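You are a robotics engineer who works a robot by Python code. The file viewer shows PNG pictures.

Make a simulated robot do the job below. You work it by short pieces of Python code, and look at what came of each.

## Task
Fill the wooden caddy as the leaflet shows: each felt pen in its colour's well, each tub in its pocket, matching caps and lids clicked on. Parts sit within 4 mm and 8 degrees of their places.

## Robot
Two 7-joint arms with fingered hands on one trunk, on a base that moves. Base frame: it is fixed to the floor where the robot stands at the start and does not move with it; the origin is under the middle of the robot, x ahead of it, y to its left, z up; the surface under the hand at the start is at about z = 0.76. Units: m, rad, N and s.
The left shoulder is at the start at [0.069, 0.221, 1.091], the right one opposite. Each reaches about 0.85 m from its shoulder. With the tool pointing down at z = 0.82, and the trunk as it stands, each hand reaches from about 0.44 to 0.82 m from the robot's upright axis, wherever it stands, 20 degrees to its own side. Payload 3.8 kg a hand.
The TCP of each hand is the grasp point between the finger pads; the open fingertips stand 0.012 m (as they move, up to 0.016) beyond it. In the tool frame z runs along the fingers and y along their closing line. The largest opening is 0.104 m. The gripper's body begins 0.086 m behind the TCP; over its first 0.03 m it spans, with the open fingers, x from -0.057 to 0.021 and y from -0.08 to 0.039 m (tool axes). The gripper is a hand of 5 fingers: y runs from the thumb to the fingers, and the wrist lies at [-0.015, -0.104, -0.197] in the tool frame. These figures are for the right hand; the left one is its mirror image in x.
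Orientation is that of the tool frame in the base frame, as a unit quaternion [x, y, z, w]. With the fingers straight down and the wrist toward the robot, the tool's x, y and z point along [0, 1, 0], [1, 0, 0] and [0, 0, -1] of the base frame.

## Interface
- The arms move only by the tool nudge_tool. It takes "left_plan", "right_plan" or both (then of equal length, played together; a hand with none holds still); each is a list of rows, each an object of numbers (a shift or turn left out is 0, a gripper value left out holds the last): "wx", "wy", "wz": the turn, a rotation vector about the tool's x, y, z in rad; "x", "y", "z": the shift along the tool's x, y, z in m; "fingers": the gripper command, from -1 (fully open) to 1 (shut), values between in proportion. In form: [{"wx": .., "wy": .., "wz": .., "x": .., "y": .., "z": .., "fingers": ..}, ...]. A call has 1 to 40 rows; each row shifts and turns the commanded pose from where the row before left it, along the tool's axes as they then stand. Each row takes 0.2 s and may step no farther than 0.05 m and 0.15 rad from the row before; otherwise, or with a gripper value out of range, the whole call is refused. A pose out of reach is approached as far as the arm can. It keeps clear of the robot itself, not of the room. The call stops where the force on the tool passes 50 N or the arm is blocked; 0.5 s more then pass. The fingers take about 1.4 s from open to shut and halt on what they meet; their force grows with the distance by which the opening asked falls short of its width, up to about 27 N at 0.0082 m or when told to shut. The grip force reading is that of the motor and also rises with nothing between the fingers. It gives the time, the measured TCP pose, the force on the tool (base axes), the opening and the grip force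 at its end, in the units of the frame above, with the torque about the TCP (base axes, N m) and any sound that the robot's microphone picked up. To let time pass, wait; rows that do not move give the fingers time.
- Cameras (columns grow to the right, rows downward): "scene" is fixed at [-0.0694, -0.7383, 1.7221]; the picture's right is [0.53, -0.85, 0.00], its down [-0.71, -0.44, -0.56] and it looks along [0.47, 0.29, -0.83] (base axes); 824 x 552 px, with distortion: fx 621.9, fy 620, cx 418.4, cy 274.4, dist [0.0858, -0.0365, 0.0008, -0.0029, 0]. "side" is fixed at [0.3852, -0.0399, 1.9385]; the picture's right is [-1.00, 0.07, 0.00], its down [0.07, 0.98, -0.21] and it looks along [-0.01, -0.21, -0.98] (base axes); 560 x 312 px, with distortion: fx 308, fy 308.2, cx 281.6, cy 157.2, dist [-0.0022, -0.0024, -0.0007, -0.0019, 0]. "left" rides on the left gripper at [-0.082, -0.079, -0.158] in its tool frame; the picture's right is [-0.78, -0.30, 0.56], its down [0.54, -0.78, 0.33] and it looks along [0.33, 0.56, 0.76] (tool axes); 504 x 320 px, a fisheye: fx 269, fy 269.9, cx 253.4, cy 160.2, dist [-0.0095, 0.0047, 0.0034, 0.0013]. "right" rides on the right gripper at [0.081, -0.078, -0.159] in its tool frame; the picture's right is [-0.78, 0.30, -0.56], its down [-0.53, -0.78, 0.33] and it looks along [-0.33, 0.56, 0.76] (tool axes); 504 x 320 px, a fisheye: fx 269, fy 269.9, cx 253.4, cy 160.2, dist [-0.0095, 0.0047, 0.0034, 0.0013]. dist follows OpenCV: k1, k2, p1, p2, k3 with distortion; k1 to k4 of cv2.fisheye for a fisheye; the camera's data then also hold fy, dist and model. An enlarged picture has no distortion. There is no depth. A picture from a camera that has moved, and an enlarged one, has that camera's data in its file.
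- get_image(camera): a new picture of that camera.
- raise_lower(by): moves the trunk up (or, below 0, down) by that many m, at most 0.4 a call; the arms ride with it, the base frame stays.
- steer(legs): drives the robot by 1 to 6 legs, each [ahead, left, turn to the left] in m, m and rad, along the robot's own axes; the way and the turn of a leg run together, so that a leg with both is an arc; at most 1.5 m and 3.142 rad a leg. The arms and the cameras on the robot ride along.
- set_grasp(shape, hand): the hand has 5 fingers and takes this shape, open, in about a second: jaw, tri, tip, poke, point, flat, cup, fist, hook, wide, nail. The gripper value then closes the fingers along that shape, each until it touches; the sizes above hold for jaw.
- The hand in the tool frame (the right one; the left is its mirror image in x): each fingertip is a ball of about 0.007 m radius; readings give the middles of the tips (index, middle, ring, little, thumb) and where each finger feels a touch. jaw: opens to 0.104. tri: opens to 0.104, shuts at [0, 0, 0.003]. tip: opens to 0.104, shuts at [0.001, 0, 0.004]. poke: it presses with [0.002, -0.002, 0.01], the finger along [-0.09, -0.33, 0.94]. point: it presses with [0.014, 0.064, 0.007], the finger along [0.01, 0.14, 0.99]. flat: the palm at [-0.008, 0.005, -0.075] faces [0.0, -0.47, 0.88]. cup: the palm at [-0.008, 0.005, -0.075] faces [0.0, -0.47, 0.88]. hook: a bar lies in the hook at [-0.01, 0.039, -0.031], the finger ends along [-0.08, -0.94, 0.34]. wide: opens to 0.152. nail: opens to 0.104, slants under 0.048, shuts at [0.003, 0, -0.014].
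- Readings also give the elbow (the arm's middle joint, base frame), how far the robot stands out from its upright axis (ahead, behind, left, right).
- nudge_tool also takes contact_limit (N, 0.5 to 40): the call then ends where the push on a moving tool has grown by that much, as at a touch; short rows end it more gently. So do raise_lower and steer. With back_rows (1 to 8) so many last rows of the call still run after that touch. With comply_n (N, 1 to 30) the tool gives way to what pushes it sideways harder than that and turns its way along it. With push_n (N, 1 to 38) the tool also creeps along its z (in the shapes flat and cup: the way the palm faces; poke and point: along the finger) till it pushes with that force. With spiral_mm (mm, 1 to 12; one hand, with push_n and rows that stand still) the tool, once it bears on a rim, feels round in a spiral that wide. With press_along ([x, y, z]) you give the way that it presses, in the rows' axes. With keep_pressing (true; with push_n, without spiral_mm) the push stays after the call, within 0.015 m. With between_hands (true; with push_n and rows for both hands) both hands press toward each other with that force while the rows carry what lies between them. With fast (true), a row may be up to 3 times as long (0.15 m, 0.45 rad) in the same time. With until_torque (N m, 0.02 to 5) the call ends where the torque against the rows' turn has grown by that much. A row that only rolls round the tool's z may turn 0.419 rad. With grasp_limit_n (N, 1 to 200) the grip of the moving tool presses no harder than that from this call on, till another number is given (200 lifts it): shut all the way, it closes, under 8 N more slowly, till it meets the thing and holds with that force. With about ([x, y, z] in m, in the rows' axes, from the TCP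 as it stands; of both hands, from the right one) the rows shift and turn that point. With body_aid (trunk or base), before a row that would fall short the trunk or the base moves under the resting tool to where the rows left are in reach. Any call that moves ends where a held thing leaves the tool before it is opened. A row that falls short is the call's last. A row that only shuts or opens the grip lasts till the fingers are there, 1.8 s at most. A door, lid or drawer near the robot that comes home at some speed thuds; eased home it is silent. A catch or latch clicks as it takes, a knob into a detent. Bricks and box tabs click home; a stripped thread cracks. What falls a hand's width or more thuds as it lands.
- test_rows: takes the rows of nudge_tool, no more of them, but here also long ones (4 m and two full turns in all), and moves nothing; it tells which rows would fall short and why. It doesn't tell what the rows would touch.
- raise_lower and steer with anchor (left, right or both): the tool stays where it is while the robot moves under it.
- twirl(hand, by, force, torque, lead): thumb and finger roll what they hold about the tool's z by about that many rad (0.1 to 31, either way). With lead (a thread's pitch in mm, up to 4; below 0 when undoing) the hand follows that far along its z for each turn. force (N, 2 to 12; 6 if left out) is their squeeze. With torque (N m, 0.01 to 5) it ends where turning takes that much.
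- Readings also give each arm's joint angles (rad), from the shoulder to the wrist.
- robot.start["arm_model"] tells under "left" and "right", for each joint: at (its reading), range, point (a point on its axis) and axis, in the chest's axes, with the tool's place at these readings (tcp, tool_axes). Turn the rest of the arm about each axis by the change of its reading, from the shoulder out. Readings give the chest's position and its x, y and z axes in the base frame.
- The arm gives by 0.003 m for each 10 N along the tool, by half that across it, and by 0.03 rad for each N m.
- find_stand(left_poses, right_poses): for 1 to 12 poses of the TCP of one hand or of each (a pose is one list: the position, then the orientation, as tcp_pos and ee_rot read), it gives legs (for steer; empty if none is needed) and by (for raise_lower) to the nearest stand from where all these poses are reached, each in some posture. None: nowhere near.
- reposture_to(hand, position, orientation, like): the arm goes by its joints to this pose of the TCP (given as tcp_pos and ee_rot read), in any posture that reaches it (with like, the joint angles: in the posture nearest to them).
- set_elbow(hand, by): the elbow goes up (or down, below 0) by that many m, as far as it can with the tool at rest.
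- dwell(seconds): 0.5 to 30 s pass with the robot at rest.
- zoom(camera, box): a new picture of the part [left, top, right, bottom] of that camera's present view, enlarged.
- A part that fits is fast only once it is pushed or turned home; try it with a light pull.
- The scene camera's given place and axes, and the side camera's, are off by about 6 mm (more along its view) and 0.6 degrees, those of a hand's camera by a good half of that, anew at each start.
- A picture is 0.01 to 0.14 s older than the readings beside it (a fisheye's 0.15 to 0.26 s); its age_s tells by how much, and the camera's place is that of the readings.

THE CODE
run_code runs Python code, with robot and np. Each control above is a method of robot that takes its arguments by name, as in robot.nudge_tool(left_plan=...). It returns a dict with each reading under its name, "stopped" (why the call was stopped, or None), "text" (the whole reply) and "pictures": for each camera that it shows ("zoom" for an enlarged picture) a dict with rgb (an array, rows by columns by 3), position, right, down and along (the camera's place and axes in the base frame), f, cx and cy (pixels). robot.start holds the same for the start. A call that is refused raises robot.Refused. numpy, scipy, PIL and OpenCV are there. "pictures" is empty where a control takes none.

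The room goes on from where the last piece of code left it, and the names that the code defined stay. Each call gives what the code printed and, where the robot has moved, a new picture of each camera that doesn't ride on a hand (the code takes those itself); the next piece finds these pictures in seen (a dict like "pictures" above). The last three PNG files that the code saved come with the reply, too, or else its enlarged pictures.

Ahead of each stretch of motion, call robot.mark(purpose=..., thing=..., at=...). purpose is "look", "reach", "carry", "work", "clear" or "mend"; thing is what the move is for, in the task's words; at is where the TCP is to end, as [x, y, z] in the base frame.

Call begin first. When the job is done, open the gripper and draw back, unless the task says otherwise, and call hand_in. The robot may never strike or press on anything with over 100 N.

Request:
begin()

```text
The code runs in /workdir/runs/start0.
time_s: 0.0
left_tcp_pos: [0.43, -0.0159, 1.08]
left_ee_rot: [0.707, 0.707, 0.0, -0.001]
left_wrist_force: [-0.8, 0.9, -0.1]
left_torque: [0.02, 0.01, -0.03]
left_width: 0.1037
left_gripper_force: 0.0
left_shape: jaw
left_fingertips: [[-0.006, 0.0579, 0.003], [0.011, 0.0585, 0.0036], [0.0283, 0.0602, -0.0001], [0.0428, 0.0567, -0.0188], [-0.0002, -0.0594, 0.0028]]
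left_joint angles: [1.876, 0.342, -1.084, 1.997, 1.18, -2.011, 1.438]
left_elbow: [0.3495, 0.2932, 1.1326]
right_tcp_pos: [0.3392, -0.5114, 1.0967]
right_ee_rot: [0.707, 0.707, 0.0, 0.0]
right_wrist_force: [0.4, 0.6, -0.6]
right_torque: [0.02, 0.0, 0.05]
right_width: 0.1037
right_gripper_force: 0.1
right_shape: jaw
right_fingertips: [[0.006, 0.0577, 0.003], [-0.0108, 0.0594, 0.0039], [-0.0275, 0.059, -0.0002], [-0.0421, 0.0567, -0.0186], [-0.0004, -0.0596, 0.0013]]
right_joint angles: [0.154, 1.189, 1.107, 1.929, 1.41, -2.011, 0.014]
right_elbow: [0.078, -0.5001, 1.007]
trunk travel left (down, up): [-0.175, 0.281]
robot x, y, heading: [-0.0014, -0.0023, 0.003]
stands out: [0.507, 0.316, 0.358, 0.574]
chest position: [0.0299, -0.0005, 1.0995]
chest axes: [[0.9785, 0.0, -0.2061], [0.0, 1.0, 0.0001], [0.2061, -0.0001, 0.9785]]
at 0 s; pictures: scene, side
```

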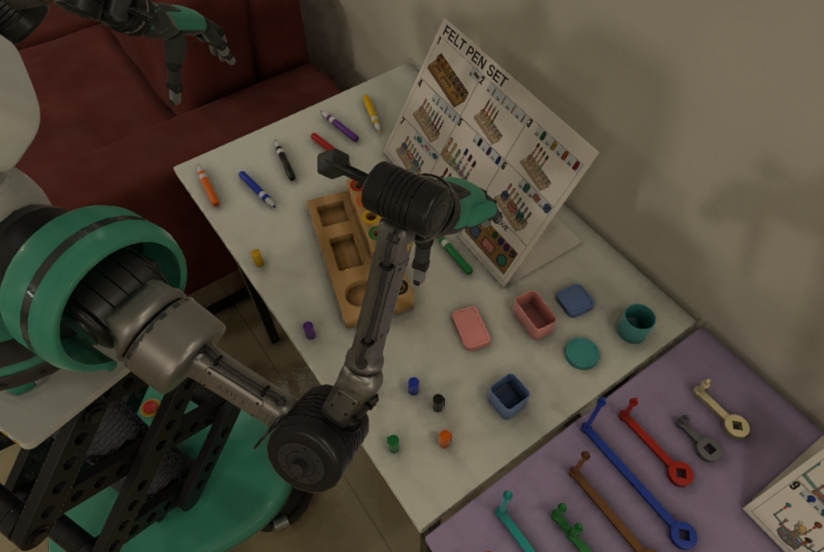

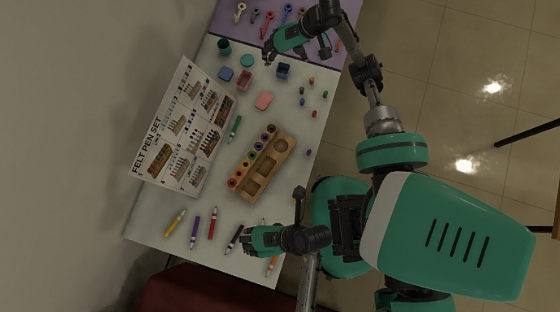

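```python
import os, json
from PIL import Image
print(robot.start.keys())
print({k:(v if k!='pictures' else None) for k,v in robot.start.items() if k not in('text',)})
for k,v in robot.start['pictures'].items(): print(k,{a:b for a,b in v.items() if a!='rgb'})
z=robot.zoom(camera='scene',box=[380,10,610,290])
print(z['text'])
z=robot.zoom(camera='side',box=[125,50,245,200])
```

```text
dict_keys(['stopped', 'text', 'time_s', 'left_tcp_pos', 'left_ee_rot', 'left_wrist_force', 'left_torque', 'left_width', 'left_gripper_force', 'left_shape', 'left_fingertips', 'left_joint angles', 'left_elbow', 'right_tcp_pos', 'right_ee_rot', 'right_wrist_force', 'right_torque', 'right_width', 'right_gripper_force', 'right_shape', 'right_fingertips', 'right_joint angles', 'right_elbow', 'trunk travel left (down, up)', 'robot x, y, heading', 'stands out', 'chest position', 'chest axes', 'pictures', 'arm_model'])
{'stopped': None, 'time_s': 0.0, 'left_tcp_pos': [0.43, -0.0159, 1.08], 'left_ee_rot': [0.707, 0.707, 0.0, -0.001], 'left_wrist_force': [-0.8, 0.9, -0.1], 'left_torque': [0.02, 0.01, -0.03], 'left_width': 0.1037, 'left_gripper_force': 0.0, 'left_shape': 'jaw', 'left_fingertips': [[-0.006, 0.0579, 0.003], [0.011, 0.0585, 0.0036], [0.0283, 0.0602, -0.0001], [0.0428, 0.0567, -0.0188], [-0.0002, -0.0594, 0.0028]], 'left_joint angles': [1.876, 0.342, -1.084, 1.997, 1.18, -2.011, 1.438], 'left_elbow': [0.3495, 0.2932, 1.1326], 'right_tcp_pos': [0.3392, -0.5114, 1.0967], 'right_ee_rot': [0.707, 0.707, 0.0, 0.0], 'right_wrist_force': [0.4, 0.6, -0.6], 'right_torque': [0.02, 0.0, 0.05], 'right_width': 0.1037, 'right_gripper_force': 0.1, 'right_shape': 'jaw', 'right_fingertips': [[0.006, 0.0577, 0.003], [-0.0108, 0.0594, 0.0039], [-0.0275, 0.059, -0.0002], [-0.0421, 0.0567, -0.0186], [-0.0004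, -0.0596, 0.0013]], 'right_joint angles': [0.154, 1.189, 1.107, 1.929, 1.41, -2.011, 0.014], 'right_elbow': [0.078, -0.5001, 1.007], 'trunk travel left (down, up)': [-0.175, 0.281], 'robot x, y, heading': [-0.0014, -0.0023, 0.003], 'stands out': [0.507, 0.316, 0.358, 0.574], 'chest position': [0.0299, -0.0005, 1.0995], 'chest axes': [[0.9785, 0.0, -0.2061], [0.0, 1.0, 0.0001], [0.2061, -0.0001, 0.9785]], 'pictures': None, 'arm_model': {'left': {'at': [1.87623, 0.34243, -1.08455, 1.99683, 1.17914, -2.0101, 1.43763], 'range': [[-1.15192, 2.96706], [-0.40143, 2.56563], [-2.56563, 2.56563], [0.03491, 2.51327], [-2.86234, 2.86234], [-2.00713, 2.00713], [-3.00197, 3.00197]], 'point': [[0.0397, 0.1522, 0.0002], [0.0397, 0.2212, 0.0002], [0.1184, 0.2507, 0.025], [0.3062, 0.2947, 0.0988], [0.3068, 0.1994, 0.1518], [0.253, -0.0007, 0.2343], [0.2944, -0.0007, 0.1982]], 'axis': [[0.0, -1.0, 0.0001], [-0.3009, 0.0001, 0.9537], [-0.8983, -0.3358, -0.2834], [0.4157, -0.4403, -0.7958], [0.2415, 0.897, -0.3701], [-0.6517, -0.1327, -0.7467], [-0.7534, 0.0001, 0.6575]], 'slides': [False, False, False, False, False, False, False], 'tcp': [0.3958, -0.0157, 0.0628], 'tool_axes': [[0.0001, 1.0, 0.0], [0.9786, -0.0001, 0.206], [0.206, 0.0, -0.9786]]}, 'right': {'at': [0.15376, 1.18839, 1.10706, 1.92911, 1.40935, -2.0101, 0.01449], 'range': [[-1.15192, 2.96706], [-0.40143, 2.56563], [-2.56563, 2.56563], [0.03491, 2.51327], [-2.86234, 2.86234], [-2.00713, 2.00713], [-3.00197, 3.00197]], 'point': [[0.0397, -0.1519, 0.0002], [0.0397, -0.221, 0.0002], [0.0447, -0.3023, -0.032], [0.0657, -0.5018, -0.0811], [0.0994, -0.5296, 0.0188], [0.1606, -0.5267, 0.2332], [0.2021, -0.5267, 0.1971]], 'axis': [[0.0, -1.0, 0.0001], [-0.9882, 0.0, -0.1534], [0.0572, -0.9278, -0.3686], [-0.9475, -0.1668, 0.2729], [0.2746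, 0.0131, 0.9615], [0.0096, -0.9999, 0.0109], [0.7534, 0.0, -0.6575]], 'slides': [False, False, False, False, False, False, False], 'tcp': [0.3035, -0.5116, 0.0618], 'tool_axes': [[-0.0001, 1.0, 0.0], [0.9785, 0.0001, 0.206], [0.206, 0.0, -0.9785]]}}}
scene {'position': array([-0.0694, -0.7383,  1.7221]), 'right': array([ 0.5298, -0.8481,  0.    ]), 'down': array([-0.7051, -0.4405, -0.5556]), 'along': array([ 0.4713,  0.2944, -0.8314]), 'f': 621.9, 'cx': 418.4, 'cy': 274.4, 'fy': 620.0, 'dist': array([ 0.0858, -0.0365,  0.0008, -0.0029,  0.    ]), 'model': 'radial', 'age_s': 0.096}
right {'position': array([ 0.2622, -0.4304,  1.2569]), 'right': array([ 0.2974, -0.7755,  0.5569]), 'down': array([-0.7771, -0.5355, -0.3307]), 'along': array([ 0.5546, -0.3344, -0.7619]), 'f': 269.0, 'cx': 253.4, 'cy': 160.2, 'fy': 269.9, 'dist': array([-0.0095,  0.0047,  0.0034,  0.0013]), 'model': 'fisheye', 'age_s': 0.239}
left {'position': array([ 0.3507, -0.0989,  1.2376]), 'right': array([-0.2967, -0.7752, -0.5578]), 'down': array([-0.7765,  0.5358, -0.3317]), 'along': array([ 0.556 ,  0.3347, -0.7608]), 'f': 269.0, 'cx': 253.4, 'cy': 160.2, 'fy': 269.9, 'dist': array([-0.0095,  0.0047,  0.0034,  0.0013]), 'model': 'fisheye', 'age_s': 0.19}
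side {'position': array([ 0.3852, -0.0399,  1.9385]), 'right': array([-0.9975,  0.0704,  0.    ]), 'down': array([ 0.0689,  0.9762, -0.2056]), 'along': array([-0.0145, -0.2051, -0.9786]), 'f': 308.0, 'cx': 281.6, 'cy': 157.2, 'fy': 308.2, 'dist': array([-0.0022, -0.0024, -0.0007, -0.0019,  0.    ]), 'model': 'radial', 'age_s': 0.091}
1.98 times; it has an f, cx and cy of its own
at 0 s; pictures: 002_zoom.png, 003_zoom.png
```

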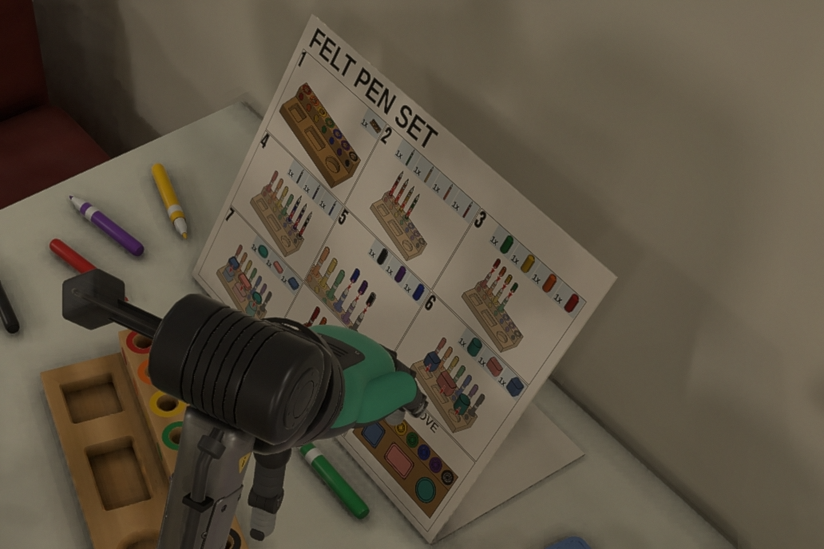

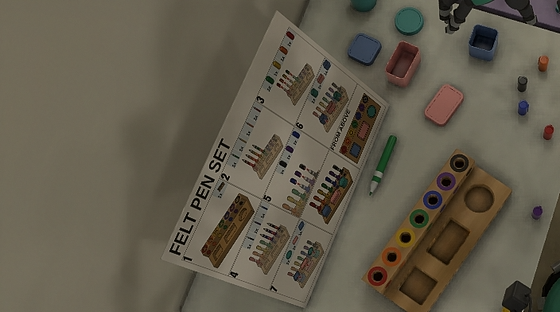

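```python
def sv(img,name,scale=1):
    im=Image.fromarray(np.asarray(img).astype(np.uint8))
    if scale!=1: im=im.resize((int(im.width*scale),int(im.height*scale)),Image.LANCZOS)
    im.save(name)
L=robot.get_image(camera='left'); R=robot.get_image(camera='right')
print(L['pictures'].keys())
sv(L['pictures']['left']['rgb'],'l.png',2); sv(R['pictures']['right']['rgb'],'r.png',2)
```

```text
dict_keys(['left'])
at 0 s; pictures: l.png, r.png
```

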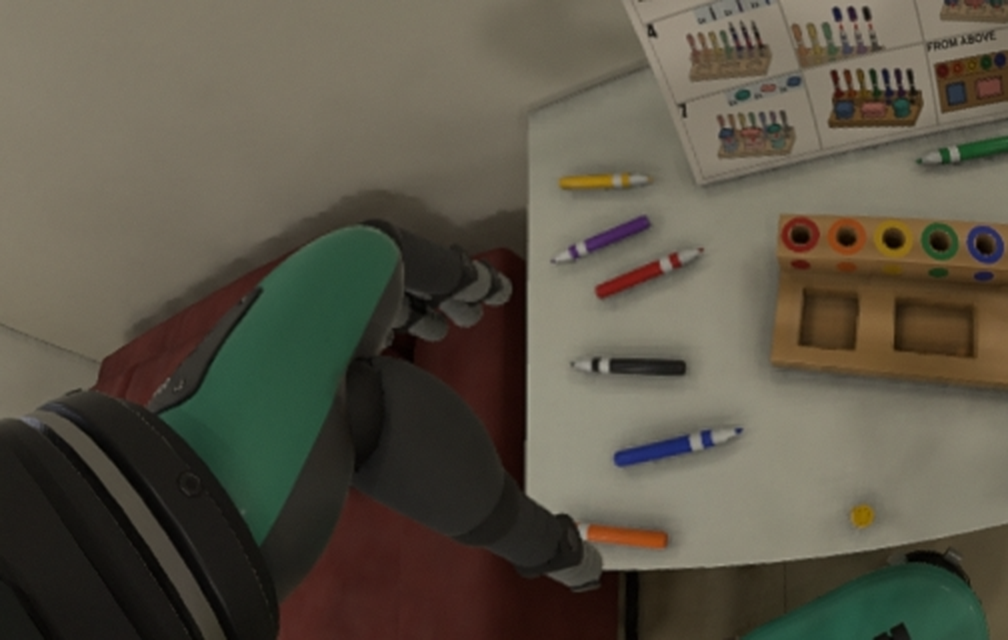

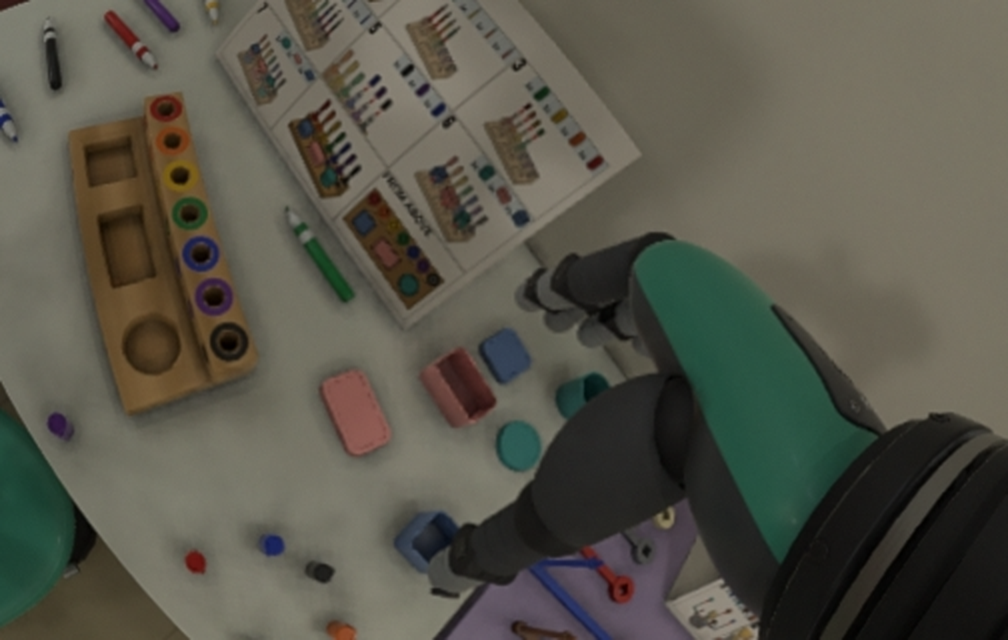

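```python
def Z(cam,box,name=None,scale=1):
    z=robot.zoom(camera=cam,box=[int(b) for b in box]); p=z['pictures']['zoom']
    if name: sv(p['rgb'],name,scale)
    return p
Z('scene',[405,20,540,140],'a.png',1.5)
Z('scene',[480,100,605,250],'b.png',1.5)
Z('left',[330,0,504,100],'c.png',2.5)
```

```text
at 0 s; pictures: a.png, b.png, c.png
```

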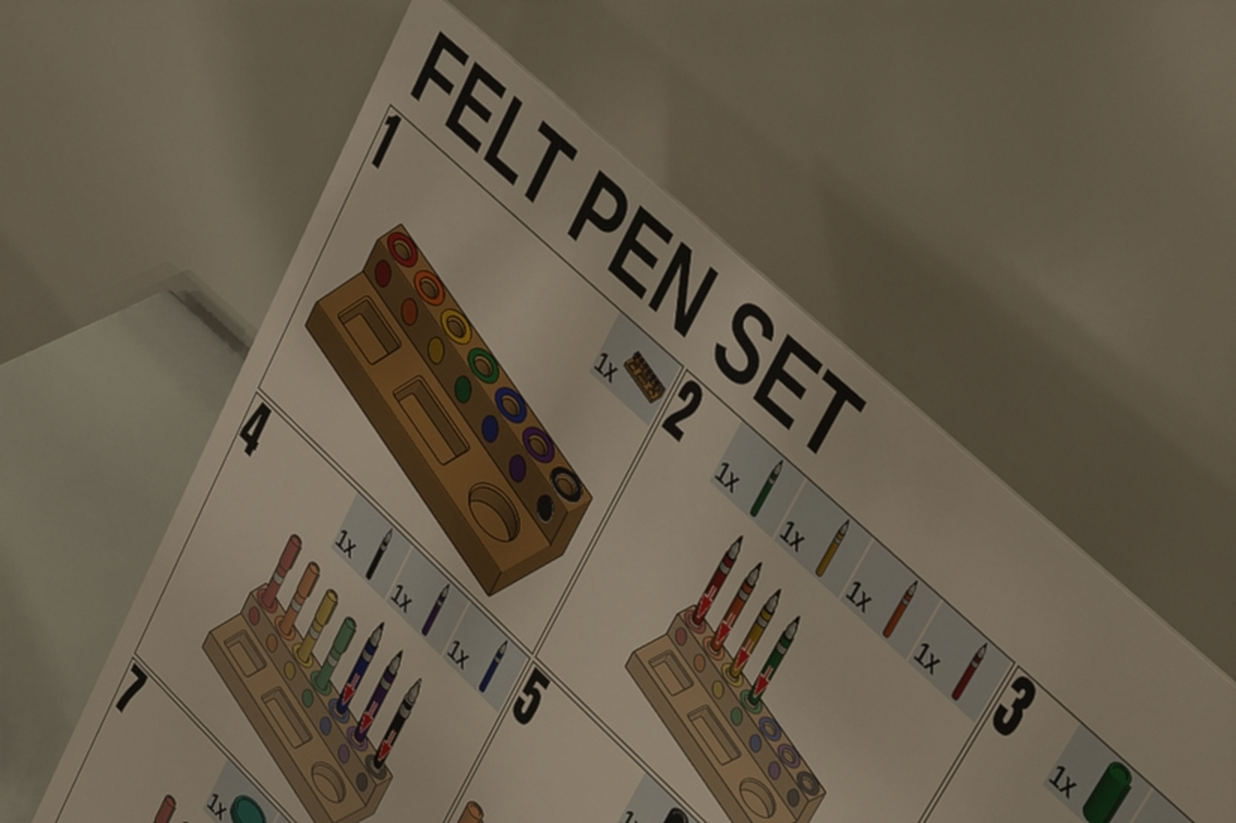

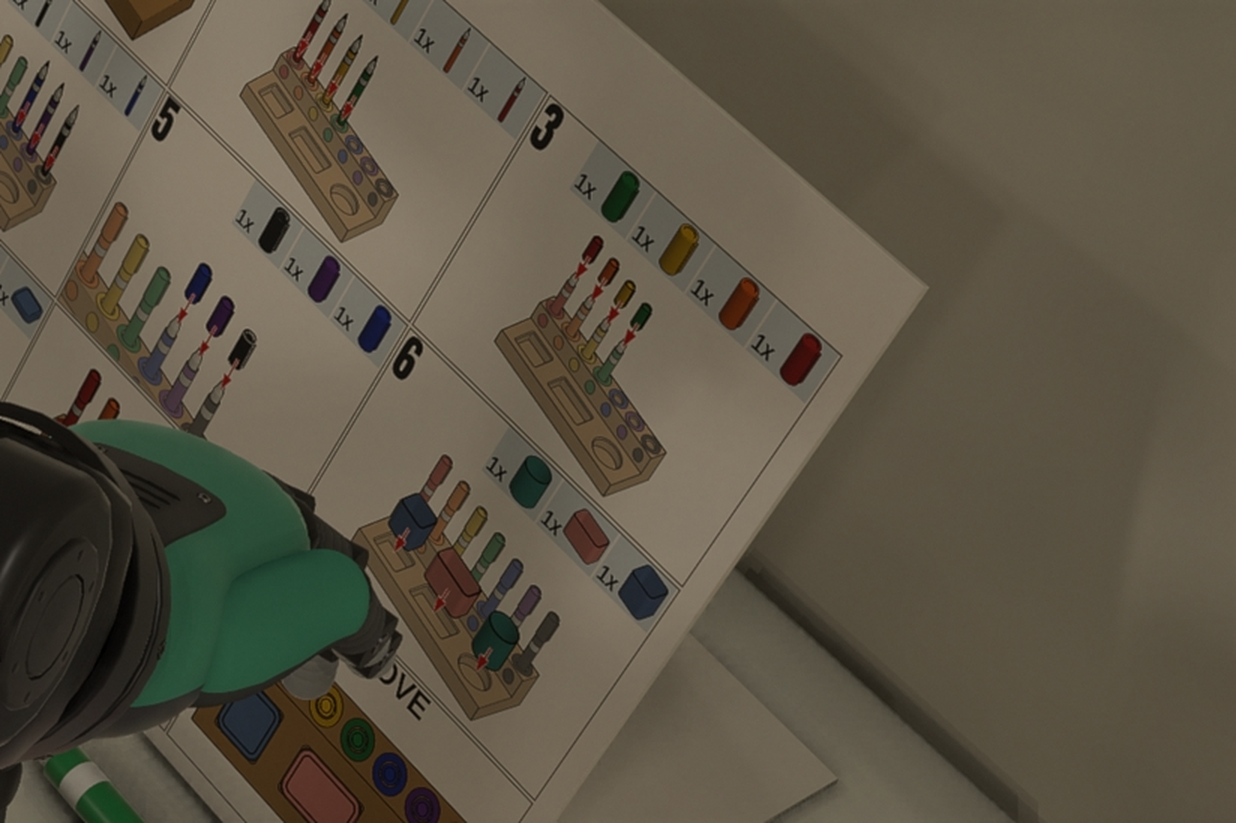

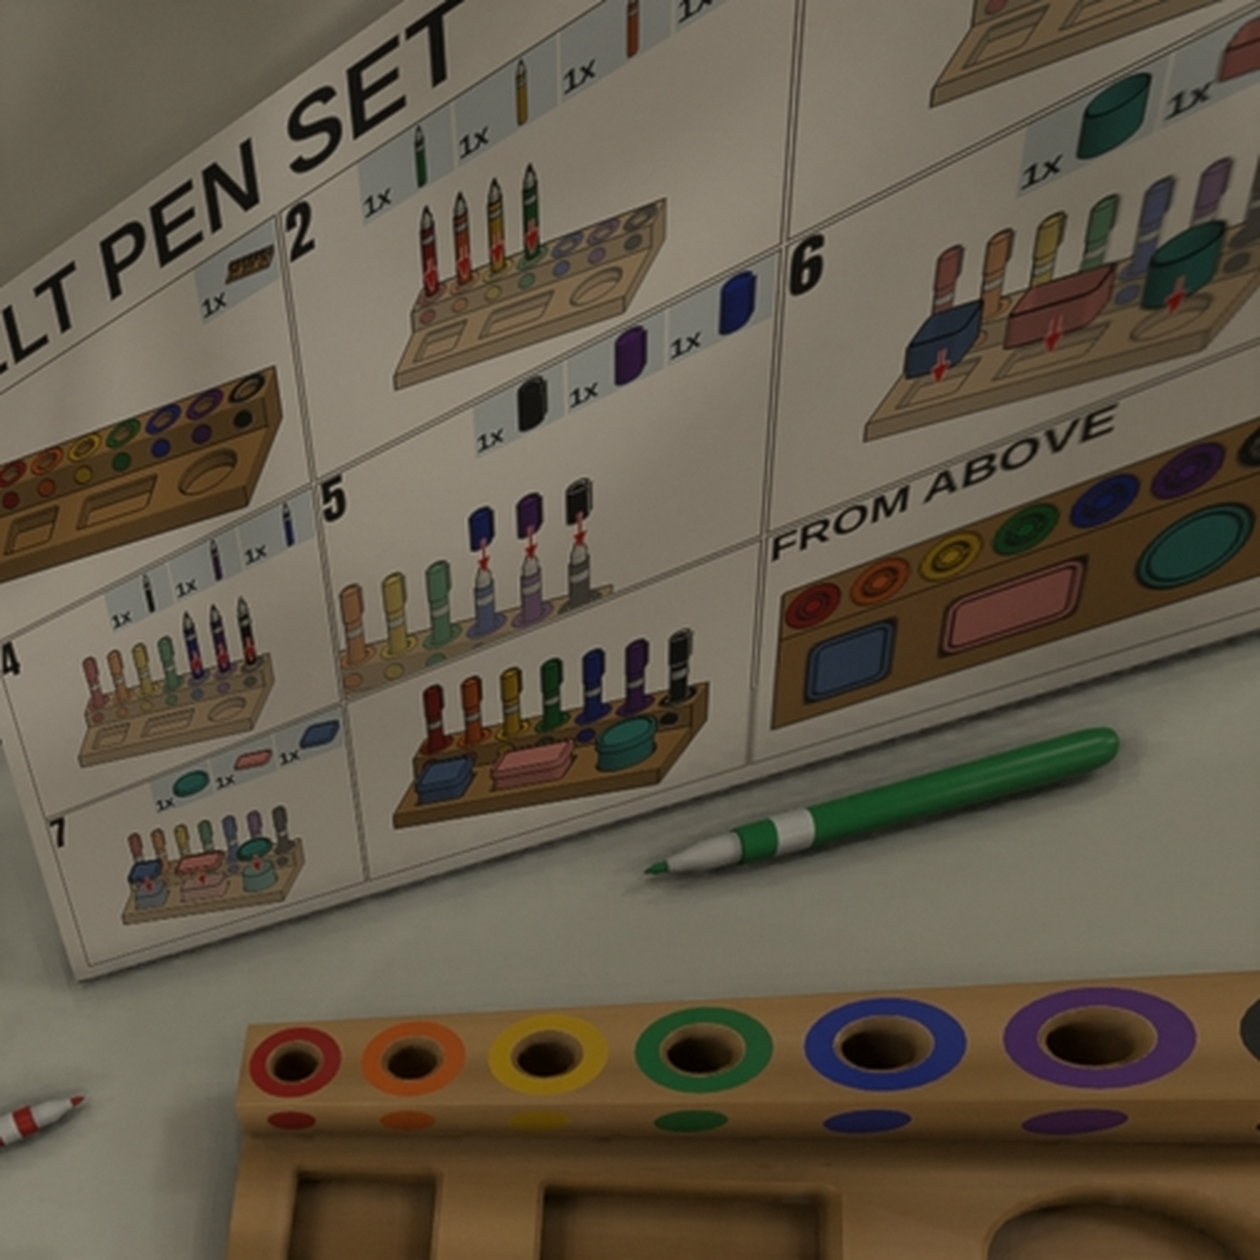

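```python
Z('right',[105,0,235,105],'a.png',2.5)
Z('right',[160,60,300,170],'b.png',2.5)
p=Z('side',[130,50,240,200]);
im=Image.fromarray(p['rgb']).rotate(-62,expand=True,resample=Image.BICUBIC); im=im.resize((im.width*2,im.height*2),Image.LANCZOS); im.save('c.png')
```

```text
at 0 s; pictures: a.png, b.png, c.png
```

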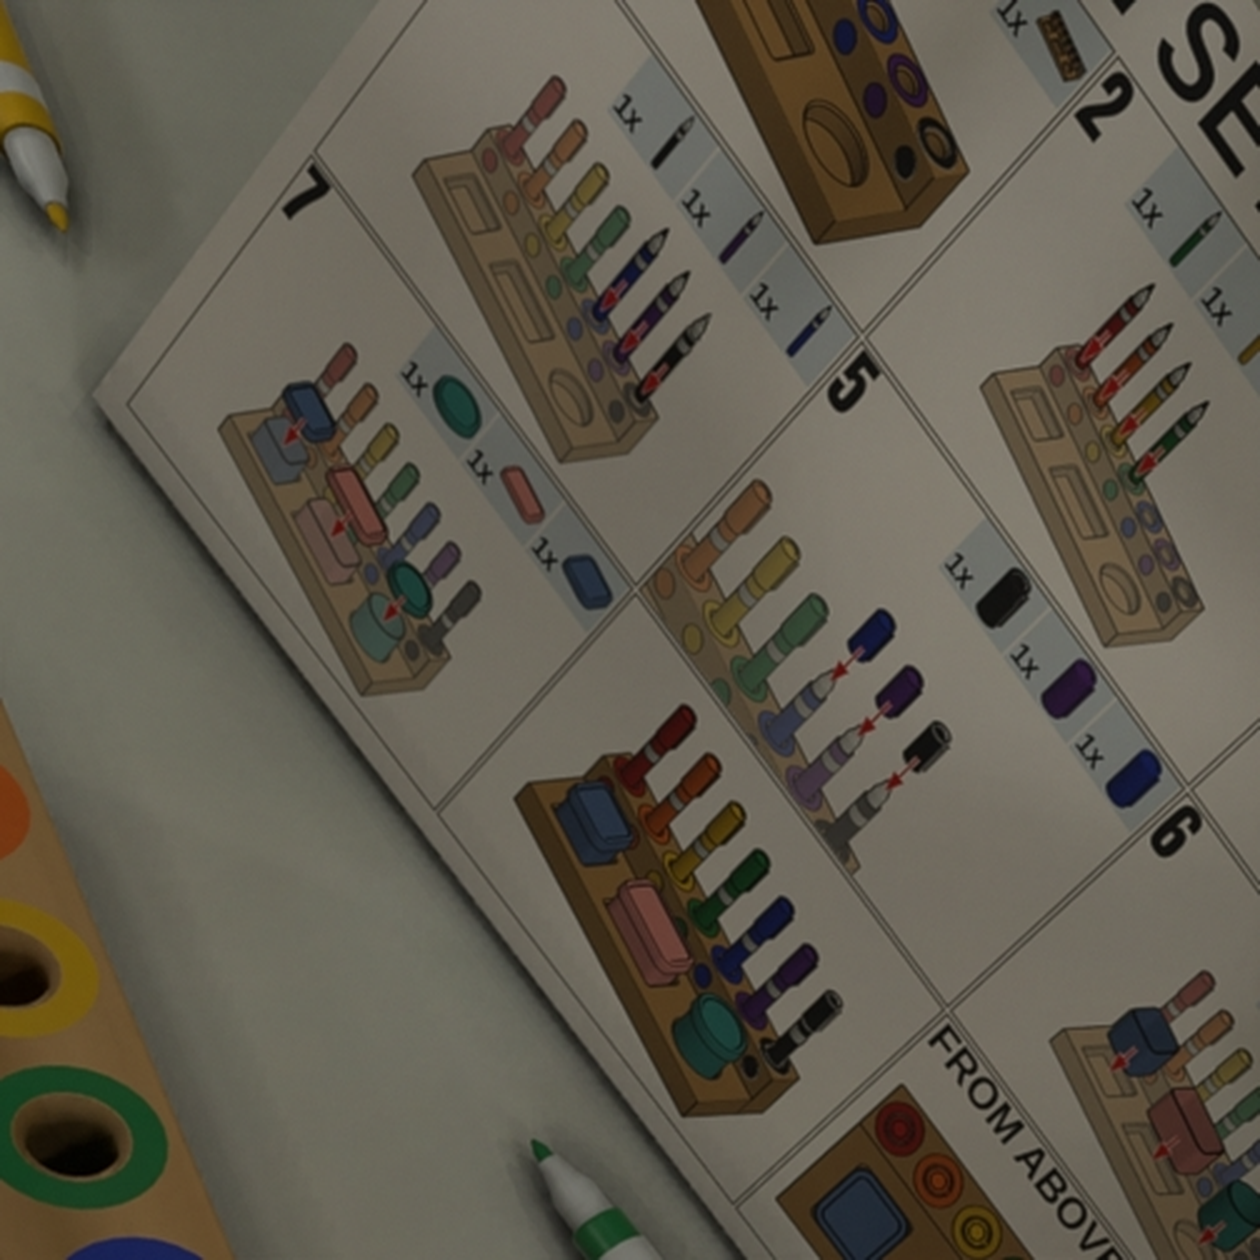

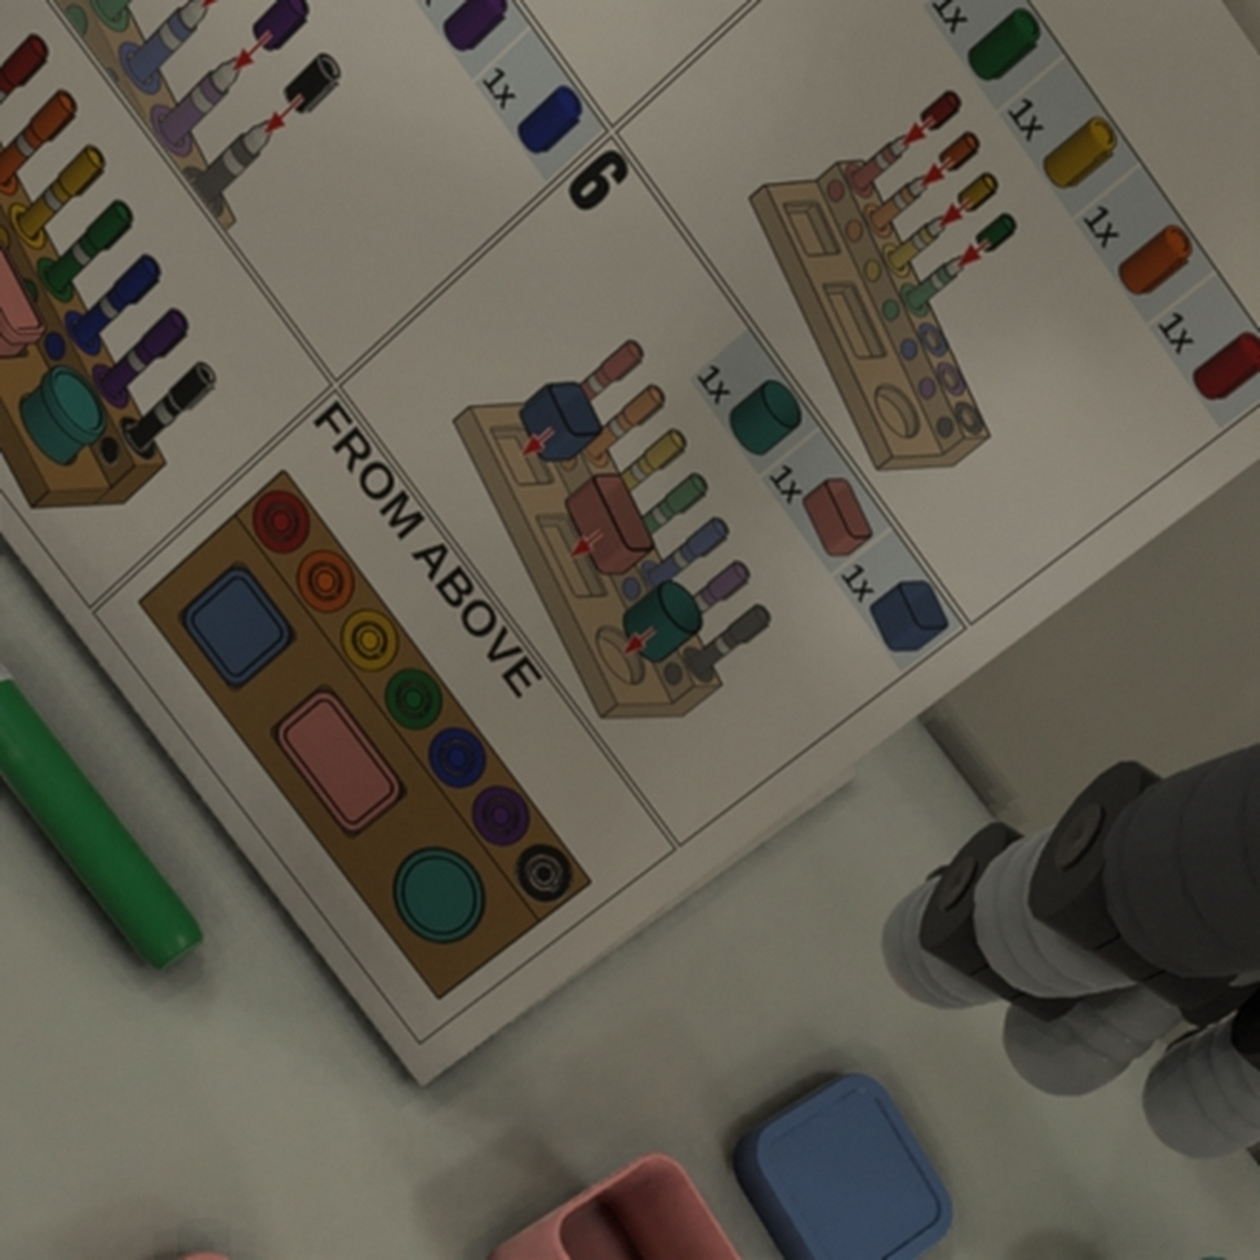

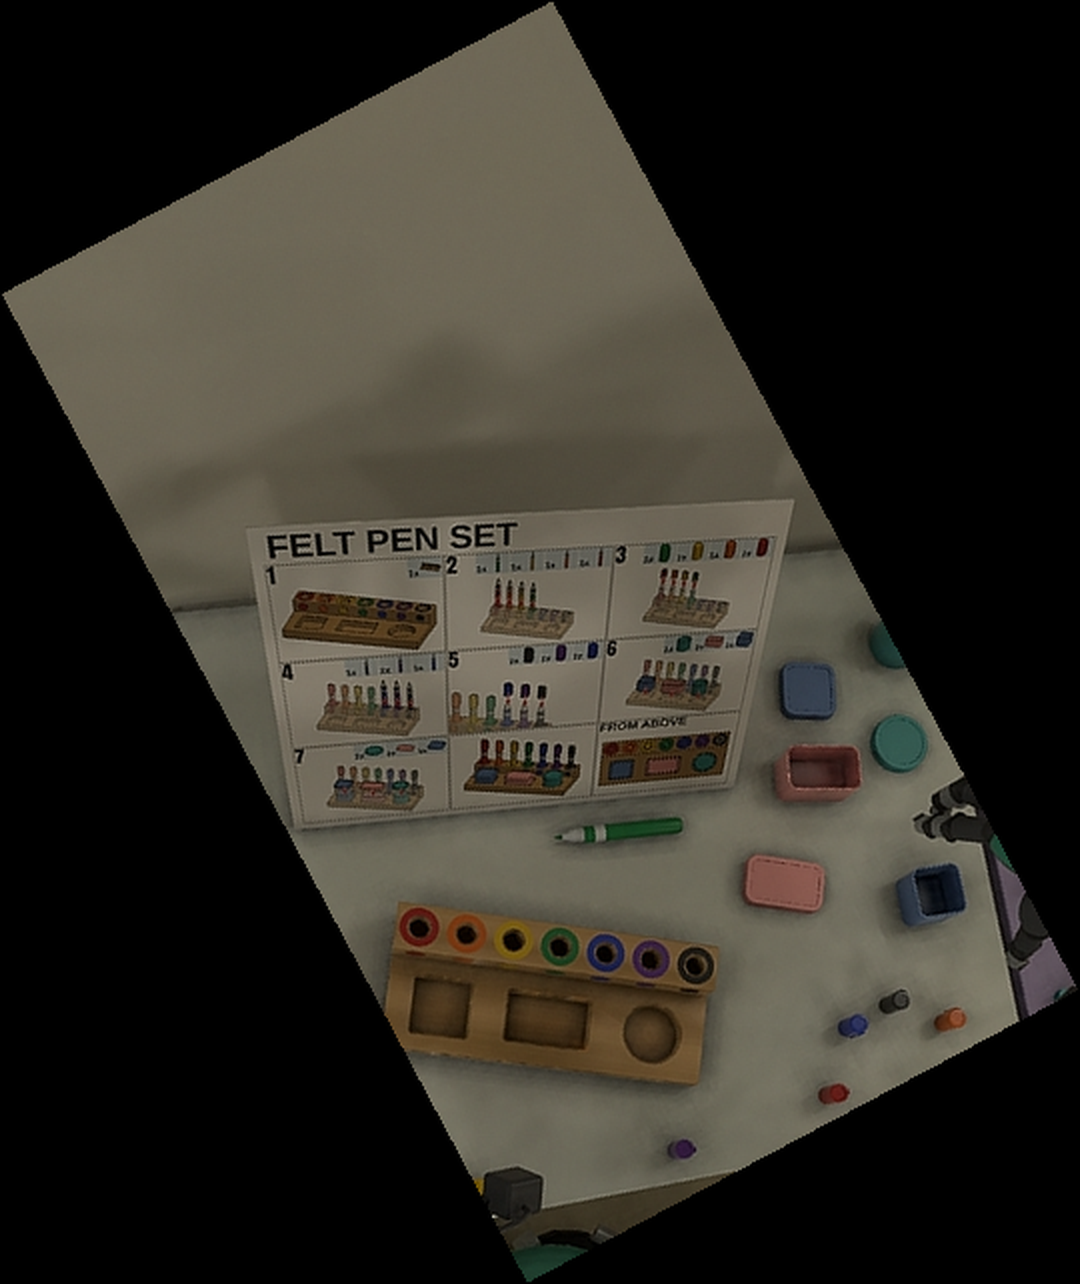

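```python
import cv2
from scipy.spatial.transform import Rotation as Rot
from scipy.optimize import least_squares
from PIL import ImageDraw
np.set_printoptions(precision=4,suppress=True,linewidth=150)
def camR(p): return np.array([p['right'],p['down'],p['along']]).T
def normpt(p,uv):
    uv=np.asarray(uv,float).reshape(-1,1,2)
    K=np.array([[p['f'],0,p['cx']],[0,p.get('fy',p['f']),p['cy']],[0,0,1]])
    m=p.get('model')
    if m=='fisheye': n=cv2.fisheye.undistortPoints(uv,K,np.asarray(p['dist'],float))
    elif m=='radial': n=cv2.undistortPoints(uv,K,np.asarray(p['dist'],float))
    else: n=(uv-K[:2,2])/np.array([K[0,0],K[1,1]])
    return n.reshape(-1,2)
def ray(p,uv):
    n=normpt(p,uv); d=np.c_[n,np.ones(len(n))]@camR(p).T
    d/=np.linalg.norm(d,axis=1)[:,None]
    return d if np.ndim(uv)>1 else d[0]
def proj(p,X):
    X=np.asarray(X,float); one=X.ndim==1
    c=(X.reshape(-1,3)-p['position'])@camR(p)
    K=np.array([[p['f'],0,p['cx']],[0,p.get('fy',p['f']),p['cy']],[0,0,1]])
    m=p.get('model')
    if m=='fisheye': uv=cv2.fisheye.projectPoints(c.reshape(-1,1,3),np.zeros(3),np.zeros(3),K,np.asarray(p['dist'],float))[0].reshape(-1,2)
    elif m=='radial': uv=cv2.projectPoints(c.reshape(-1,1,3),np.zeros(3),np.zeros(3),K,np.asarray(p['dist'],float))[0].reshape(-1,2)
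    else: uv=c[:,:2]/c[:,2:]*np.array([K[0,0],K[1,1]])+K[:2,2]
    return uv[0] if one else uv
def onz(p,uv,z):
    d=ray(p,uv); o=p['position']
    t=(z-o[2])/d[...,2]
    return o+d*np.asarray(t)[...,None]
def tri(obs):
    A=np.zeros((3,3));b=np.zeros(3)
    for p,uv in obs:
        d=ray(p,uv);M=np.eye(3)-np.outer(d,d);A+=M;b+=M@p['position']
    X=np.linalg.solve(A,b)
    return X,[float(np.linalg.norm(np.cross(X-p['position'],ray(p,uv)))) for p,uv in obs]
p=Z('right',[30,40,140,210],'a.png',2)
print({k:v for k,v in p.items() if k!='rgb'},p['rgb'].shape)
p=Z('side',[215,115,305,210],'b.png',2)
print({k:v for k,v in p.items() if k!='rgb'},p['rgb'].shape)
p=Z('left',[380,95,504,200],'c.png',2)
print({k:v for k,v in p.items() if k!='rgb'},p['rgb'].shape)
```

```text
{'position': array([ 0.2622, -0.4304,  1.2569]), 'right': array([ 0.2974, -0.7755,  0.5569]), 'down': array([-0.7771, -0.5355, -0.3307]), 'along': array([ 0.5546, -0.3344, -0.7619]), 'f': 559.8, 'cx': 718.7, 'cy': 364.8, 'age_s': 0.239} (504, 504, 3)
{'position': array([ 0.3852, -0.0399,  1.9385]), 'right': array([-0.9975,  0.0704,  0.    ]), 'down': array([ 0.0689,  0.9762, -0.2056]), 'along': array([-0.0145, -0.2051, -0.9786]), 'f': 1010.8, 'cx': 350.7, 'cy': 138.3, 'age_s': 0.091} (312, 560, 3)
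{'position': array([ 0.3507, -0.0989,  1.2376]), 'right': array([-0.2967, -0.7752, -0.5578]), 'down': array([-0.7765,  0.5358, -0.3317]), 'along': array([ 0.556 ,  0.3347, -0.7608]), 'f': 571.1, 'cx': -291.5, 'cy': 293.3, 'age_s': 0.19} (504, 504, 3)
at 0 s; pictures: a.png, b.png, c.png
```

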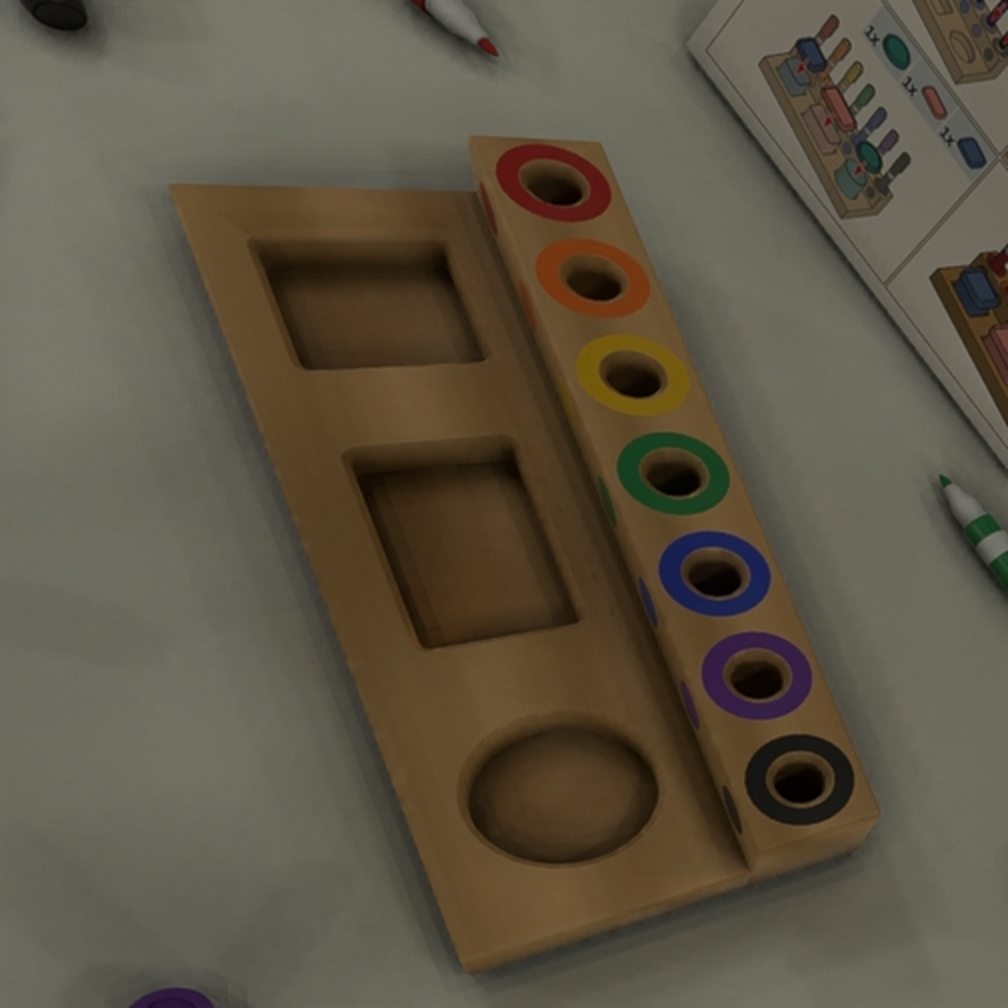

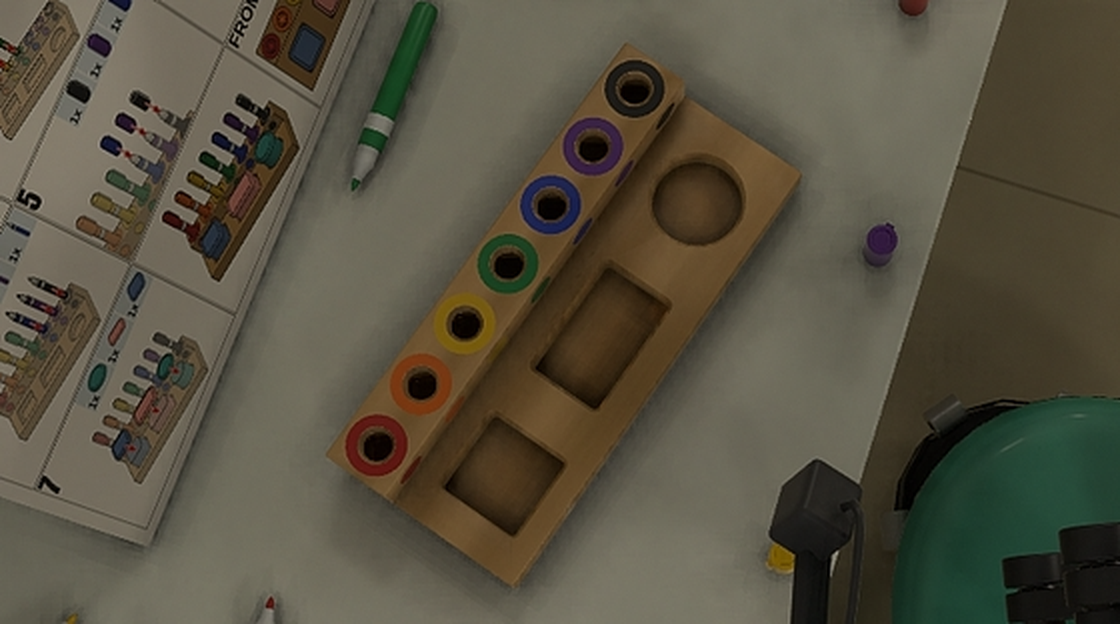

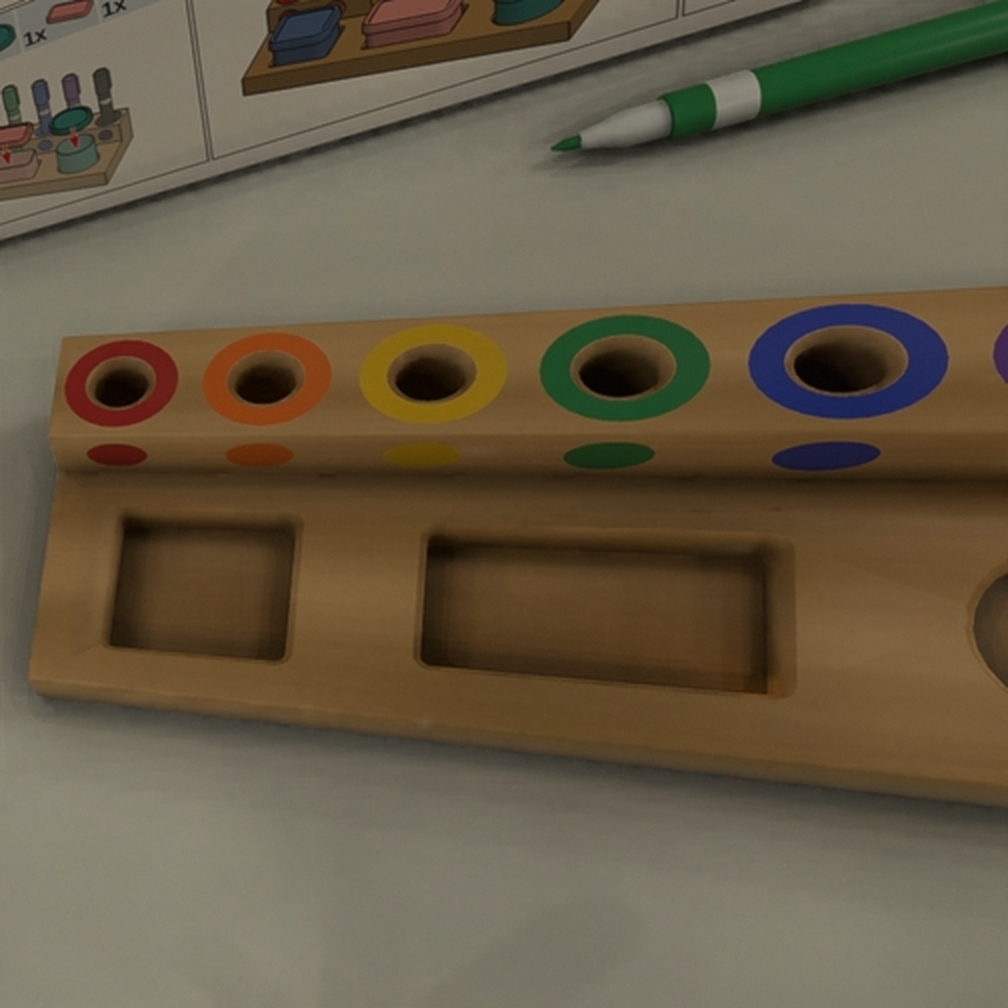

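```python
BASE={c:robot.get_image(camera=c)['pictures'][c] for c in ['scene','side','left','right']}
def lookat(cam,X,half,base=None):
    "zoom about world point X; half = half-size in px of the camera's picture"
    b=base if base is not None else robot.get_image(camera=cam)['pictures'][cam]
    u,v=proj(b,X); H,W=b['rgb'].shape[:2]
    box=[max(0,u-half),max(0,v-half),min(W,u+half),min(H,v+half)]
    p=Z(cam,[round(x) for x in box]); p['cam']=cam
    return p
def ortho(ps,z,x0,x1,y0,y1,res=0.001):
    # picture: up = +x, left = +y
    xs=np.arange(x1,x0,-res); ys=np.arange(y1,y0,-res)
    G=np.stack(np.meshgrid(xs,ys,indexing='ij'),-1); P=np.concatenate([G,np.full(G.shape[:2]+(1,),z)],-1)
    out=np.zeros(G.shape[:2]+(3,),np.uint8)
    if isinstance(ps,dict): ps=[ps]
    for p in ps:
        uv=proj(p,P.reshape(-1,3)).reshape(G.shape).astype(np.float32)
        H,W=p['rgb'].shape[:2]
        front=((P-p['position'])@p['along'])>0.01
        m=(uv[...,0]>=0)&(uv[...,0]<=W-1)&(uv[...,1]>=0)&(uv[...,1]<=H-1)&front
        im=cv2.remap(np.ascontiguousarray(p['rgb']),uv[...,0],uv[...,1],cv2.INTER_CUBIC)
        out[m]=im[m]
    return out
def grid(img,x1,y1,res,step=0.05,gain=1.5):
    im=Image.fromarray(np.clip(img*gain,0,255).astype(np.uint8)); d=ImageDraw.Draw(im,'RGBA')
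    H,W=img.shape[:2]
    for x in np.arange(np.floor(x1/step)*step,x1-H*res,-step):
        r=(x1-x)/res; d.line([(0,r),(W,r)],fill=(255,255,0,70)); d.text((2,r),'%.2f'%x,fill=(255,255,0,255))
    for y in np.arange(np.floor(y1/step)*step,y1-W*res,-step):
        c=(y1-y)/res; d.line([(c,0),(c,H)],fill=(255,255,0,70)); d.text((c+2,2),'%.2f'%y,fill=(255,255,0,255))
    return im
def tiles(cam,x0,y0,x1,y1,w,h):
    out=[]
    for y in np.arange(y0,y1,h*0.9):
        for x in np.arange(x0,x1,w*0.9):
            H,W=BASE[cam]['rgb'].shape[:2]
            p=Z(cam,[x,y,min(W,x+w),min(H,y+h)]);p['cam']=cam;out.append(p)
    return out
T0={}
T0['side']=tiles('side',120,25,340,290,93,52)
T0['scene']=tiles('scene',170,60,690,500,206,138)
print(len(T0['side']),len(T0['scene']))
grid(ortho(T0['side'],0.76,0.2,0.95,-0.8,0.3,0.0008),0.95,0.3,0.0008).save('a.png')
grid(ortho(T0['scene'],0.76,0.2,0.95,-0.8,0.3,0.0008),0.95,0.3,0.0008).save('b.png')
```

```text
18 12
at 0 s; pictures: a.png, b.png
```

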